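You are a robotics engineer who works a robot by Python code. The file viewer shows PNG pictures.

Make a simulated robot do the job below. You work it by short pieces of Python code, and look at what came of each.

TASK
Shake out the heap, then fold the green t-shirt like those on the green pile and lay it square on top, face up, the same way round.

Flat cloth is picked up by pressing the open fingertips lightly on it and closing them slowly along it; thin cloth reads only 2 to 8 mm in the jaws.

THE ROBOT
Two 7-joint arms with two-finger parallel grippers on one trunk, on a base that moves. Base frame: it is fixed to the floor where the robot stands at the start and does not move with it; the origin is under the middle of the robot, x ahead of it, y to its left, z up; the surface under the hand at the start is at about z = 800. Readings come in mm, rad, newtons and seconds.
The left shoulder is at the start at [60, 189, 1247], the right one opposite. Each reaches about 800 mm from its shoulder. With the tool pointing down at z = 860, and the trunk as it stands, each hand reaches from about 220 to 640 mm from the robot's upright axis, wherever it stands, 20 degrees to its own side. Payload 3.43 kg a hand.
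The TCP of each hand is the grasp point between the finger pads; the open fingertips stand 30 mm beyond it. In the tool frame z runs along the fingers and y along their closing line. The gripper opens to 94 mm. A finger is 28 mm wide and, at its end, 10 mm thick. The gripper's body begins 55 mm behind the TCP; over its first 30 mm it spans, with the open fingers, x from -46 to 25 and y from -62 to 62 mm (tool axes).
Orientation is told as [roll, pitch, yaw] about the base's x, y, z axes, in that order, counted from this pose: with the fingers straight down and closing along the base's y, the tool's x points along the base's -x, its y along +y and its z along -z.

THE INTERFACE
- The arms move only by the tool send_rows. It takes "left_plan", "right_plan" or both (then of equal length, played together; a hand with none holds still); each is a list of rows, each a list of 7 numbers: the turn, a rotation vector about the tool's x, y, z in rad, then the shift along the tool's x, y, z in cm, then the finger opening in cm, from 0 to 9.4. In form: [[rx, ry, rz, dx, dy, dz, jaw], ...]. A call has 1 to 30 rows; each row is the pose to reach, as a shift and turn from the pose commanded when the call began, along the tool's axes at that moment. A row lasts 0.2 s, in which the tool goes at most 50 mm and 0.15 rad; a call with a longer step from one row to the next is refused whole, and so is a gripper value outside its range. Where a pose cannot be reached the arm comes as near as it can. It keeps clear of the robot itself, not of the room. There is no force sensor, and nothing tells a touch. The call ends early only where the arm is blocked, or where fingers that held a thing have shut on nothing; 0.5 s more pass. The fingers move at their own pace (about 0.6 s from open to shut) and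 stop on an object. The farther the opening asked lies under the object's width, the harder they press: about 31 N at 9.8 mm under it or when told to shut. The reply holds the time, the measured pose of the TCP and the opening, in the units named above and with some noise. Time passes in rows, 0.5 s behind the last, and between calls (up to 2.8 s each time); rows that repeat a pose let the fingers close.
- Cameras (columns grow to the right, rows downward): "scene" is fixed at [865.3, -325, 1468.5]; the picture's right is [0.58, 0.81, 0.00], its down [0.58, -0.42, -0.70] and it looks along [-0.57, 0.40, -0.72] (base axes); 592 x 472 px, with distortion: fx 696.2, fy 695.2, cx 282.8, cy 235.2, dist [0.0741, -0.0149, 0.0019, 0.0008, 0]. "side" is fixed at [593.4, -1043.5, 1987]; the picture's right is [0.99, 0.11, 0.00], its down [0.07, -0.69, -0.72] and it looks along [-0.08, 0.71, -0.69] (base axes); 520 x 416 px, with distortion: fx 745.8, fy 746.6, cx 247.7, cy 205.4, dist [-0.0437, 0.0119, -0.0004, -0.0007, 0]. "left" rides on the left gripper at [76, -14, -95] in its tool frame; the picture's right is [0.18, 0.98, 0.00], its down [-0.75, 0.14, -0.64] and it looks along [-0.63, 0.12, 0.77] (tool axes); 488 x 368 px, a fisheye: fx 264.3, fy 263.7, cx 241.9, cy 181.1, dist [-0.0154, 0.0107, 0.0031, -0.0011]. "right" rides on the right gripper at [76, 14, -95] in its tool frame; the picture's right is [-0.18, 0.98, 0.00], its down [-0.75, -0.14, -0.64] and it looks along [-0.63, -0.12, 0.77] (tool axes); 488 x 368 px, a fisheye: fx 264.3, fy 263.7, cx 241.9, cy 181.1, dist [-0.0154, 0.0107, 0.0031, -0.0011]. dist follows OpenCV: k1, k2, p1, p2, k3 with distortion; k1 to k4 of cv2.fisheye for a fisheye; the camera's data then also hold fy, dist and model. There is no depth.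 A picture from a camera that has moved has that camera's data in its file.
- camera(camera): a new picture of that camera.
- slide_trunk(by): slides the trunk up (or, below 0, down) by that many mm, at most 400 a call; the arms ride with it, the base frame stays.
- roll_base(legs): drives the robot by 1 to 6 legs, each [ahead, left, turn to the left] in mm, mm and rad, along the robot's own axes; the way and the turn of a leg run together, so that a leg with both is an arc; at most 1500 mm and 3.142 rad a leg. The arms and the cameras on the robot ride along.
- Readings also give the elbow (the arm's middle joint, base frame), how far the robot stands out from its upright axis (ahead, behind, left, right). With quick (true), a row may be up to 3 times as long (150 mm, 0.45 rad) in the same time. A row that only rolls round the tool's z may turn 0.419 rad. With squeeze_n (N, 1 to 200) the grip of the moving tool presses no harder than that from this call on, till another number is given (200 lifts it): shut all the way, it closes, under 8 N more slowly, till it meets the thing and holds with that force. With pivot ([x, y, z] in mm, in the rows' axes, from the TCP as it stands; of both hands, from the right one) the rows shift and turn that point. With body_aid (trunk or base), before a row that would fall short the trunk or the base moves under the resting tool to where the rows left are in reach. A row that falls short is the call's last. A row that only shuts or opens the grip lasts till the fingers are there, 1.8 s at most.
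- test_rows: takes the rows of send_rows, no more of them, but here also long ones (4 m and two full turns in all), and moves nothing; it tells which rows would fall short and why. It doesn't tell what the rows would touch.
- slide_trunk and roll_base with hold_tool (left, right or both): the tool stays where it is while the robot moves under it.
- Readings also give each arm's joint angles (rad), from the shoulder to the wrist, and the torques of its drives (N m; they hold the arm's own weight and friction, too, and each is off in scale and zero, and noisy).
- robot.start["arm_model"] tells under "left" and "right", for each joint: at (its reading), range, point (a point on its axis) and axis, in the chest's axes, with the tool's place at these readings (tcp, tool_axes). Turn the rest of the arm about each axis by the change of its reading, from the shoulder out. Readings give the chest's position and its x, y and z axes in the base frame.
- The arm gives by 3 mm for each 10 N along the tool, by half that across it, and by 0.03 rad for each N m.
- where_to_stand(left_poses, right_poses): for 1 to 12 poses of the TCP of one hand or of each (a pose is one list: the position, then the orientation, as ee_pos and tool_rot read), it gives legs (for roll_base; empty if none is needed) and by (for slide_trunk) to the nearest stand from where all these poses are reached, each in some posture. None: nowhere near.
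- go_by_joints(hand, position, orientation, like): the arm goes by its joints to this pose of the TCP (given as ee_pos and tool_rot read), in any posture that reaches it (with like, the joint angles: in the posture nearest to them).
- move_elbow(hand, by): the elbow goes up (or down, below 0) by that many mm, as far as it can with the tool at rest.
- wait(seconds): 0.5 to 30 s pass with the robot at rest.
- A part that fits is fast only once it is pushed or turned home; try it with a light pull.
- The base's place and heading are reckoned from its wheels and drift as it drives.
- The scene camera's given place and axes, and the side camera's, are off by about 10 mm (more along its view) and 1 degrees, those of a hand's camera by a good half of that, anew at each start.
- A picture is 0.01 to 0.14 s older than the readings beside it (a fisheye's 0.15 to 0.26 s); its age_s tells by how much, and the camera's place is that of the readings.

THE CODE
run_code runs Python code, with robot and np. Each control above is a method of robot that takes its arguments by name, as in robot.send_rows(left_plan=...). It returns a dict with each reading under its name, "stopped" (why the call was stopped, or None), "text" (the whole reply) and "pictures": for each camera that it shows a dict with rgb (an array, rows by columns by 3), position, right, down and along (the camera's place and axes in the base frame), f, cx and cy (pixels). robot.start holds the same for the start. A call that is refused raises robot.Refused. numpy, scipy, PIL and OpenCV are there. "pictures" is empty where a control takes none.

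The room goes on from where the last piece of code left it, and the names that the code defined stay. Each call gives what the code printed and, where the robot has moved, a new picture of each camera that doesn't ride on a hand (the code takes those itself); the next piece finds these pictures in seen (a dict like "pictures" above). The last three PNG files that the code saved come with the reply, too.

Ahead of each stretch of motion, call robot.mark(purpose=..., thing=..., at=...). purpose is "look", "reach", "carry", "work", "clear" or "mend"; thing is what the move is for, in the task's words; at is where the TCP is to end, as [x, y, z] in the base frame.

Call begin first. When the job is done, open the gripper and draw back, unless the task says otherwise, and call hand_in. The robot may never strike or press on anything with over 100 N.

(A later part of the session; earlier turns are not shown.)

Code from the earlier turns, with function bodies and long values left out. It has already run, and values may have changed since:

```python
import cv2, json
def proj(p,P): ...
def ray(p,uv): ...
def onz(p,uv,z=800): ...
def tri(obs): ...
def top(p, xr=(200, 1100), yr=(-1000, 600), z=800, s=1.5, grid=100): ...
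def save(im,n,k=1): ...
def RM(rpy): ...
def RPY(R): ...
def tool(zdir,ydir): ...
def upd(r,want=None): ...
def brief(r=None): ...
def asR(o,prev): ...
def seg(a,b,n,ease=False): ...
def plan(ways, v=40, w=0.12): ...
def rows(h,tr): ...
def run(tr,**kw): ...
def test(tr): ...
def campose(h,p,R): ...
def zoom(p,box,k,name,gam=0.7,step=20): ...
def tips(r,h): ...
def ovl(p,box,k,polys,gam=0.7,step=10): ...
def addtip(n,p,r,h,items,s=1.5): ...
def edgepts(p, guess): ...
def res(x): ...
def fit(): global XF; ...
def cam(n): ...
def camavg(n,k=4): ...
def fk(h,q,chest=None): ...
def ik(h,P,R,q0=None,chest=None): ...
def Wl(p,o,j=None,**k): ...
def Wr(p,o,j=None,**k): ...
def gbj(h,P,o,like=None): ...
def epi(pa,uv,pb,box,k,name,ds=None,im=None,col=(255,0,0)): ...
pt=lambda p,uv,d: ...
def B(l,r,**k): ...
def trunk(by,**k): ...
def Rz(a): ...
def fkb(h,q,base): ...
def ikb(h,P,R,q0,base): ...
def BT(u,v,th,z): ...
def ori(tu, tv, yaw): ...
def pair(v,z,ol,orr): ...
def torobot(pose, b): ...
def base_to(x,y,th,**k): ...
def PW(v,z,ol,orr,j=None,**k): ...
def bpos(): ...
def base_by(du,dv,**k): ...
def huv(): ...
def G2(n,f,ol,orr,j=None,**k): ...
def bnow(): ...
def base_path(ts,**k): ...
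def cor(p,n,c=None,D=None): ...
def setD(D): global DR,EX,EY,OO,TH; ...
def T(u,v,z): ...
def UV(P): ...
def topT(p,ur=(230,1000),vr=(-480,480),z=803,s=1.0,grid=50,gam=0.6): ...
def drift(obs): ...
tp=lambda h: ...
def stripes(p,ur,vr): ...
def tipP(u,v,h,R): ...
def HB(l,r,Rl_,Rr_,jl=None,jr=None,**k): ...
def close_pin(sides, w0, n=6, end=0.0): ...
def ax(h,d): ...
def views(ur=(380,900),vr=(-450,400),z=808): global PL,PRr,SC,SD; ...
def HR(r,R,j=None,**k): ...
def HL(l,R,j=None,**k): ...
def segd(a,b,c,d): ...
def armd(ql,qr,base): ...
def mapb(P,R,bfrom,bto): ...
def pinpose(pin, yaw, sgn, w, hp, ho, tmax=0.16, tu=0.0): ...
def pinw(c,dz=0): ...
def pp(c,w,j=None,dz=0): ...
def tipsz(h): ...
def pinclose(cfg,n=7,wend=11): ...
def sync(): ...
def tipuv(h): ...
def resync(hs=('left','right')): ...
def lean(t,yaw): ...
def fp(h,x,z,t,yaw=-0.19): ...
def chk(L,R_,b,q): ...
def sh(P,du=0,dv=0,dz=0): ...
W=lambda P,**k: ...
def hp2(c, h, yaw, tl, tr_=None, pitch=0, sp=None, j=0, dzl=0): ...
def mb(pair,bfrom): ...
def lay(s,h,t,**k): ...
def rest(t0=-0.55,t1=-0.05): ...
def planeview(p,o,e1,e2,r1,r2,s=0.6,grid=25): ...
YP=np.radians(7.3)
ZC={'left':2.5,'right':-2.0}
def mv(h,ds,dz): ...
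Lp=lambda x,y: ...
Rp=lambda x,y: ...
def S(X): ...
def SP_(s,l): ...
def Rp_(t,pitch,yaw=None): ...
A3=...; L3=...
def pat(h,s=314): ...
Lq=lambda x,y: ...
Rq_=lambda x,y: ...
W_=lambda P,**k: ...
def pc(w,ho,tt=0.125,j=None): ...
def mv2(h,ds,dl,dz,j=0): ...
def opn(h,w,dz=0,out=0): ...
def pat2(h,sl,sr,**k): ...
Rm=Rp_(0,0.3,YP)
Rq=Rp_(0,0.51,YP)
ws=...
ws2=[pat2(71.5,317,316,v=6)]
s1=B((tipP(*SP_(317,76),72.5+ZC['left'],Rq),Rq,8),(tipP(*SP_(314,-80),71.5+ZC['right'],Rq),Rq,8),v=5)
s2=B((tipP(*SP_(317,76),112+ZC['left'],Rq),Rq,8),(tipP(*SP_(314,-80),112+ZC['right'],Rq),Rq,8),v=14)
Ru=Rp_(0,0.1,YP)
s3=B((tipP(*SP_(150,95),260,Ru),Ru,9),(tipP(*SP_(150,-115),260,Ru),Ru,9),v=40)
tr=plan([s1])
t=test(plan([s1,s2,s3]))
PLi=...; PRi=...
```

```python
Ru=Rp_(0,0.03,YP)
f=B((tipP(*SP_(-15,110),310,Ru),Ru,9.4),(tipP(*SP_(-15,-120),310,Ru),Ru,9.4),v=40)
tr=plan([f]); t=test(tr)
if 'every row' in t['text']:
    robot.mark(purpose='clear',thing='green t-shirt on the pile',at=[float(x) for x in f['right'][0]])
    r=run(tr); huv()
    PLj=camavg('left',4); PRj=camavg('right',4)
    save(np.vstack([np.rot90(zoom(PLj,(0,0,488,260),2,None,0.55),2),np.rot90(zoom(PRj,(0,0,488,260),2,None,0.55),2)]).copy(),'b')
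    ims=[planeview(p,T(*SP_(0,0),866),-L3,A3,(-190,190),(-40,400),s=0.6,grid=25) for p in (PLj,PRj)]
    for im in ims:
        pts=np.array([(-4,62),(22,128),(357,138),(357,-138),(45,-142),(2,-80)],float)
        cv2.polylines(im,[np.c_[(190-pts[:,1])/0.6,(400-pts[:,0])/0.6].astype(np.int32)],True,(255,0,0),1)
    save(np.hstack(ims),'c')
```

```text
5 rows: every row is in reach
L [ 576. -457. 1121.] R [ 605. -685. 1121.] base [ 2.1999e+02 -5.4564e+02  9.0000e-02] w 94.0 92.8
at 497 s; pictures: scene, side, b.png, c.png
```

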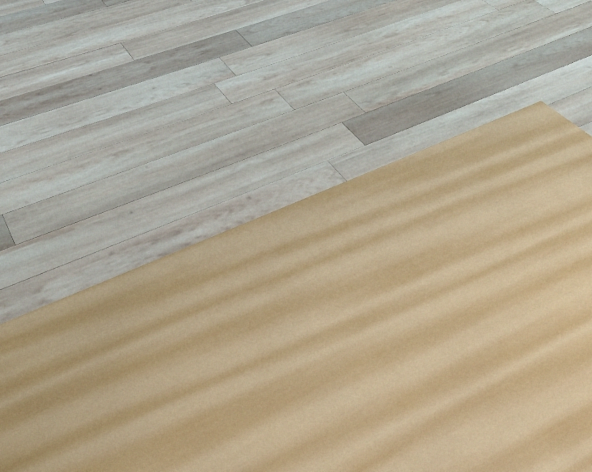

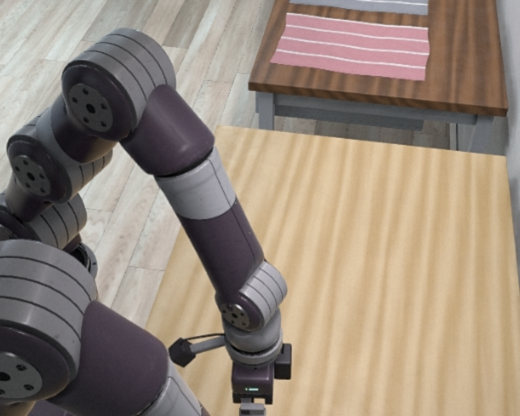

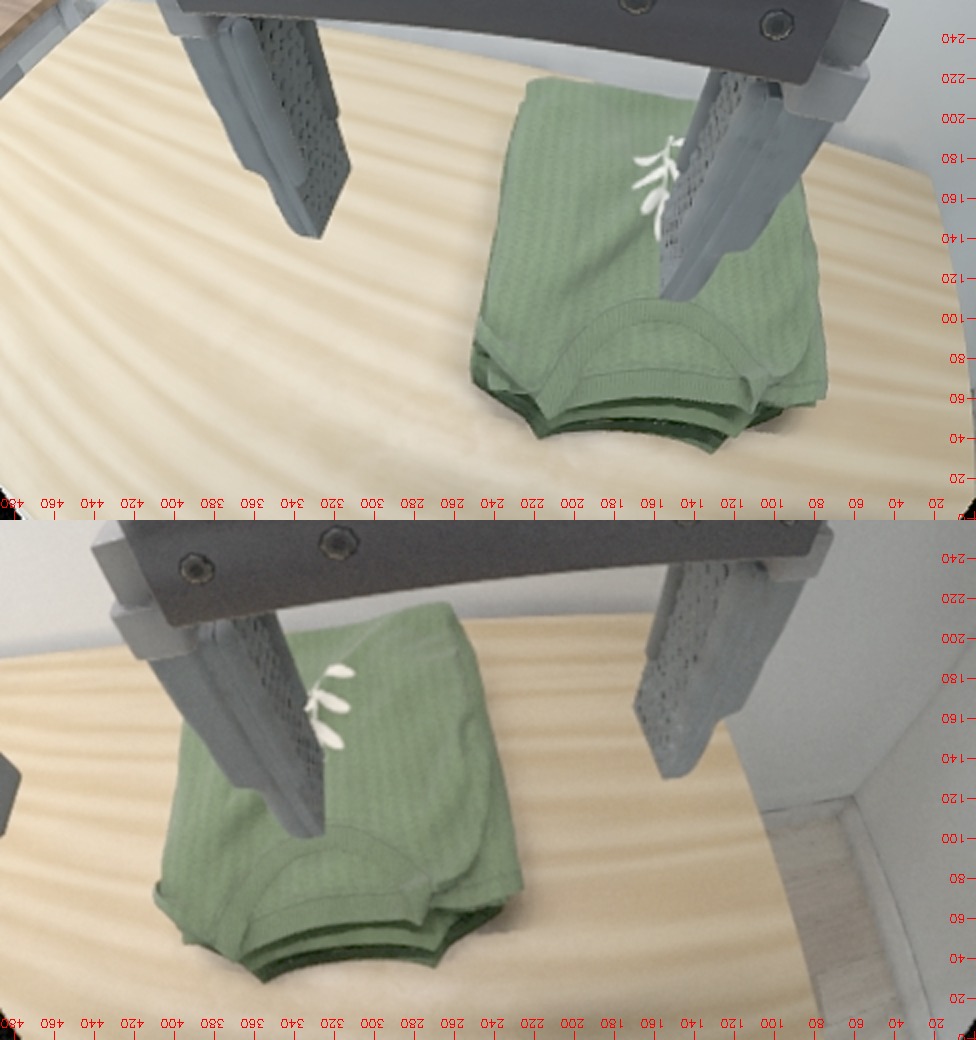

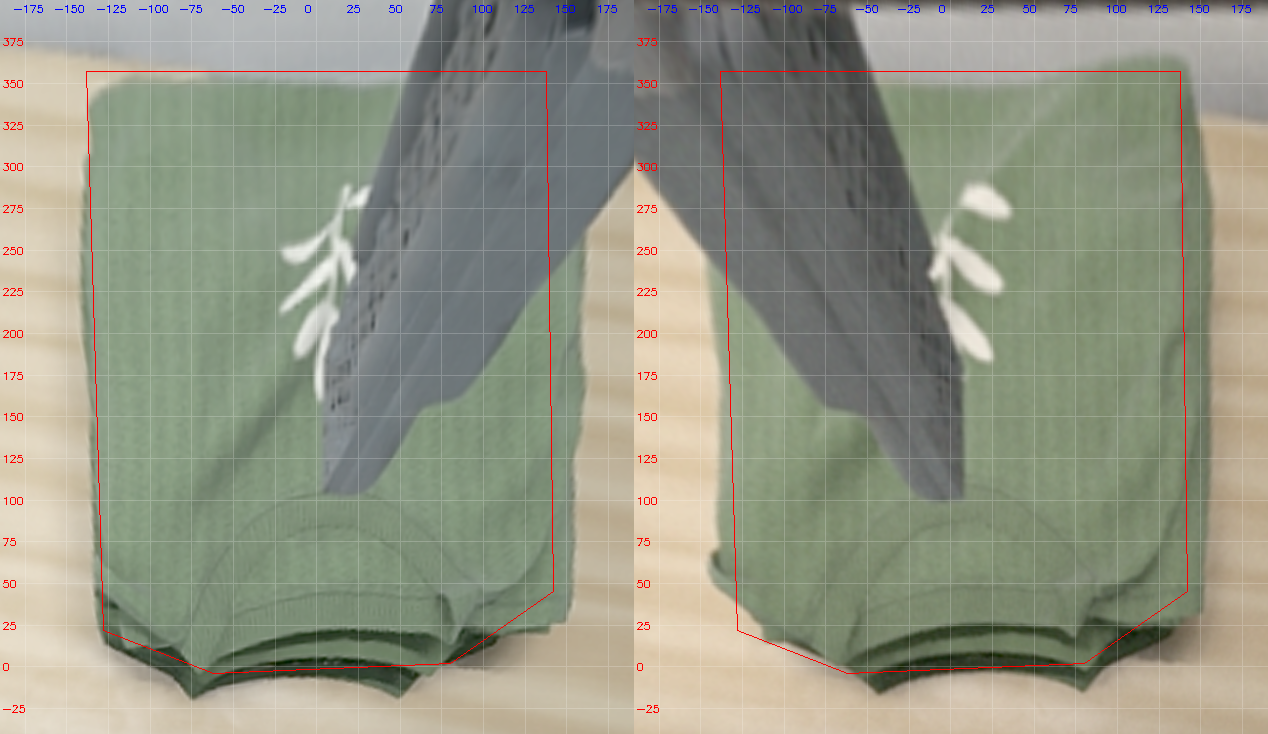

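Request:
hand_in()

```text
Handed in.
```

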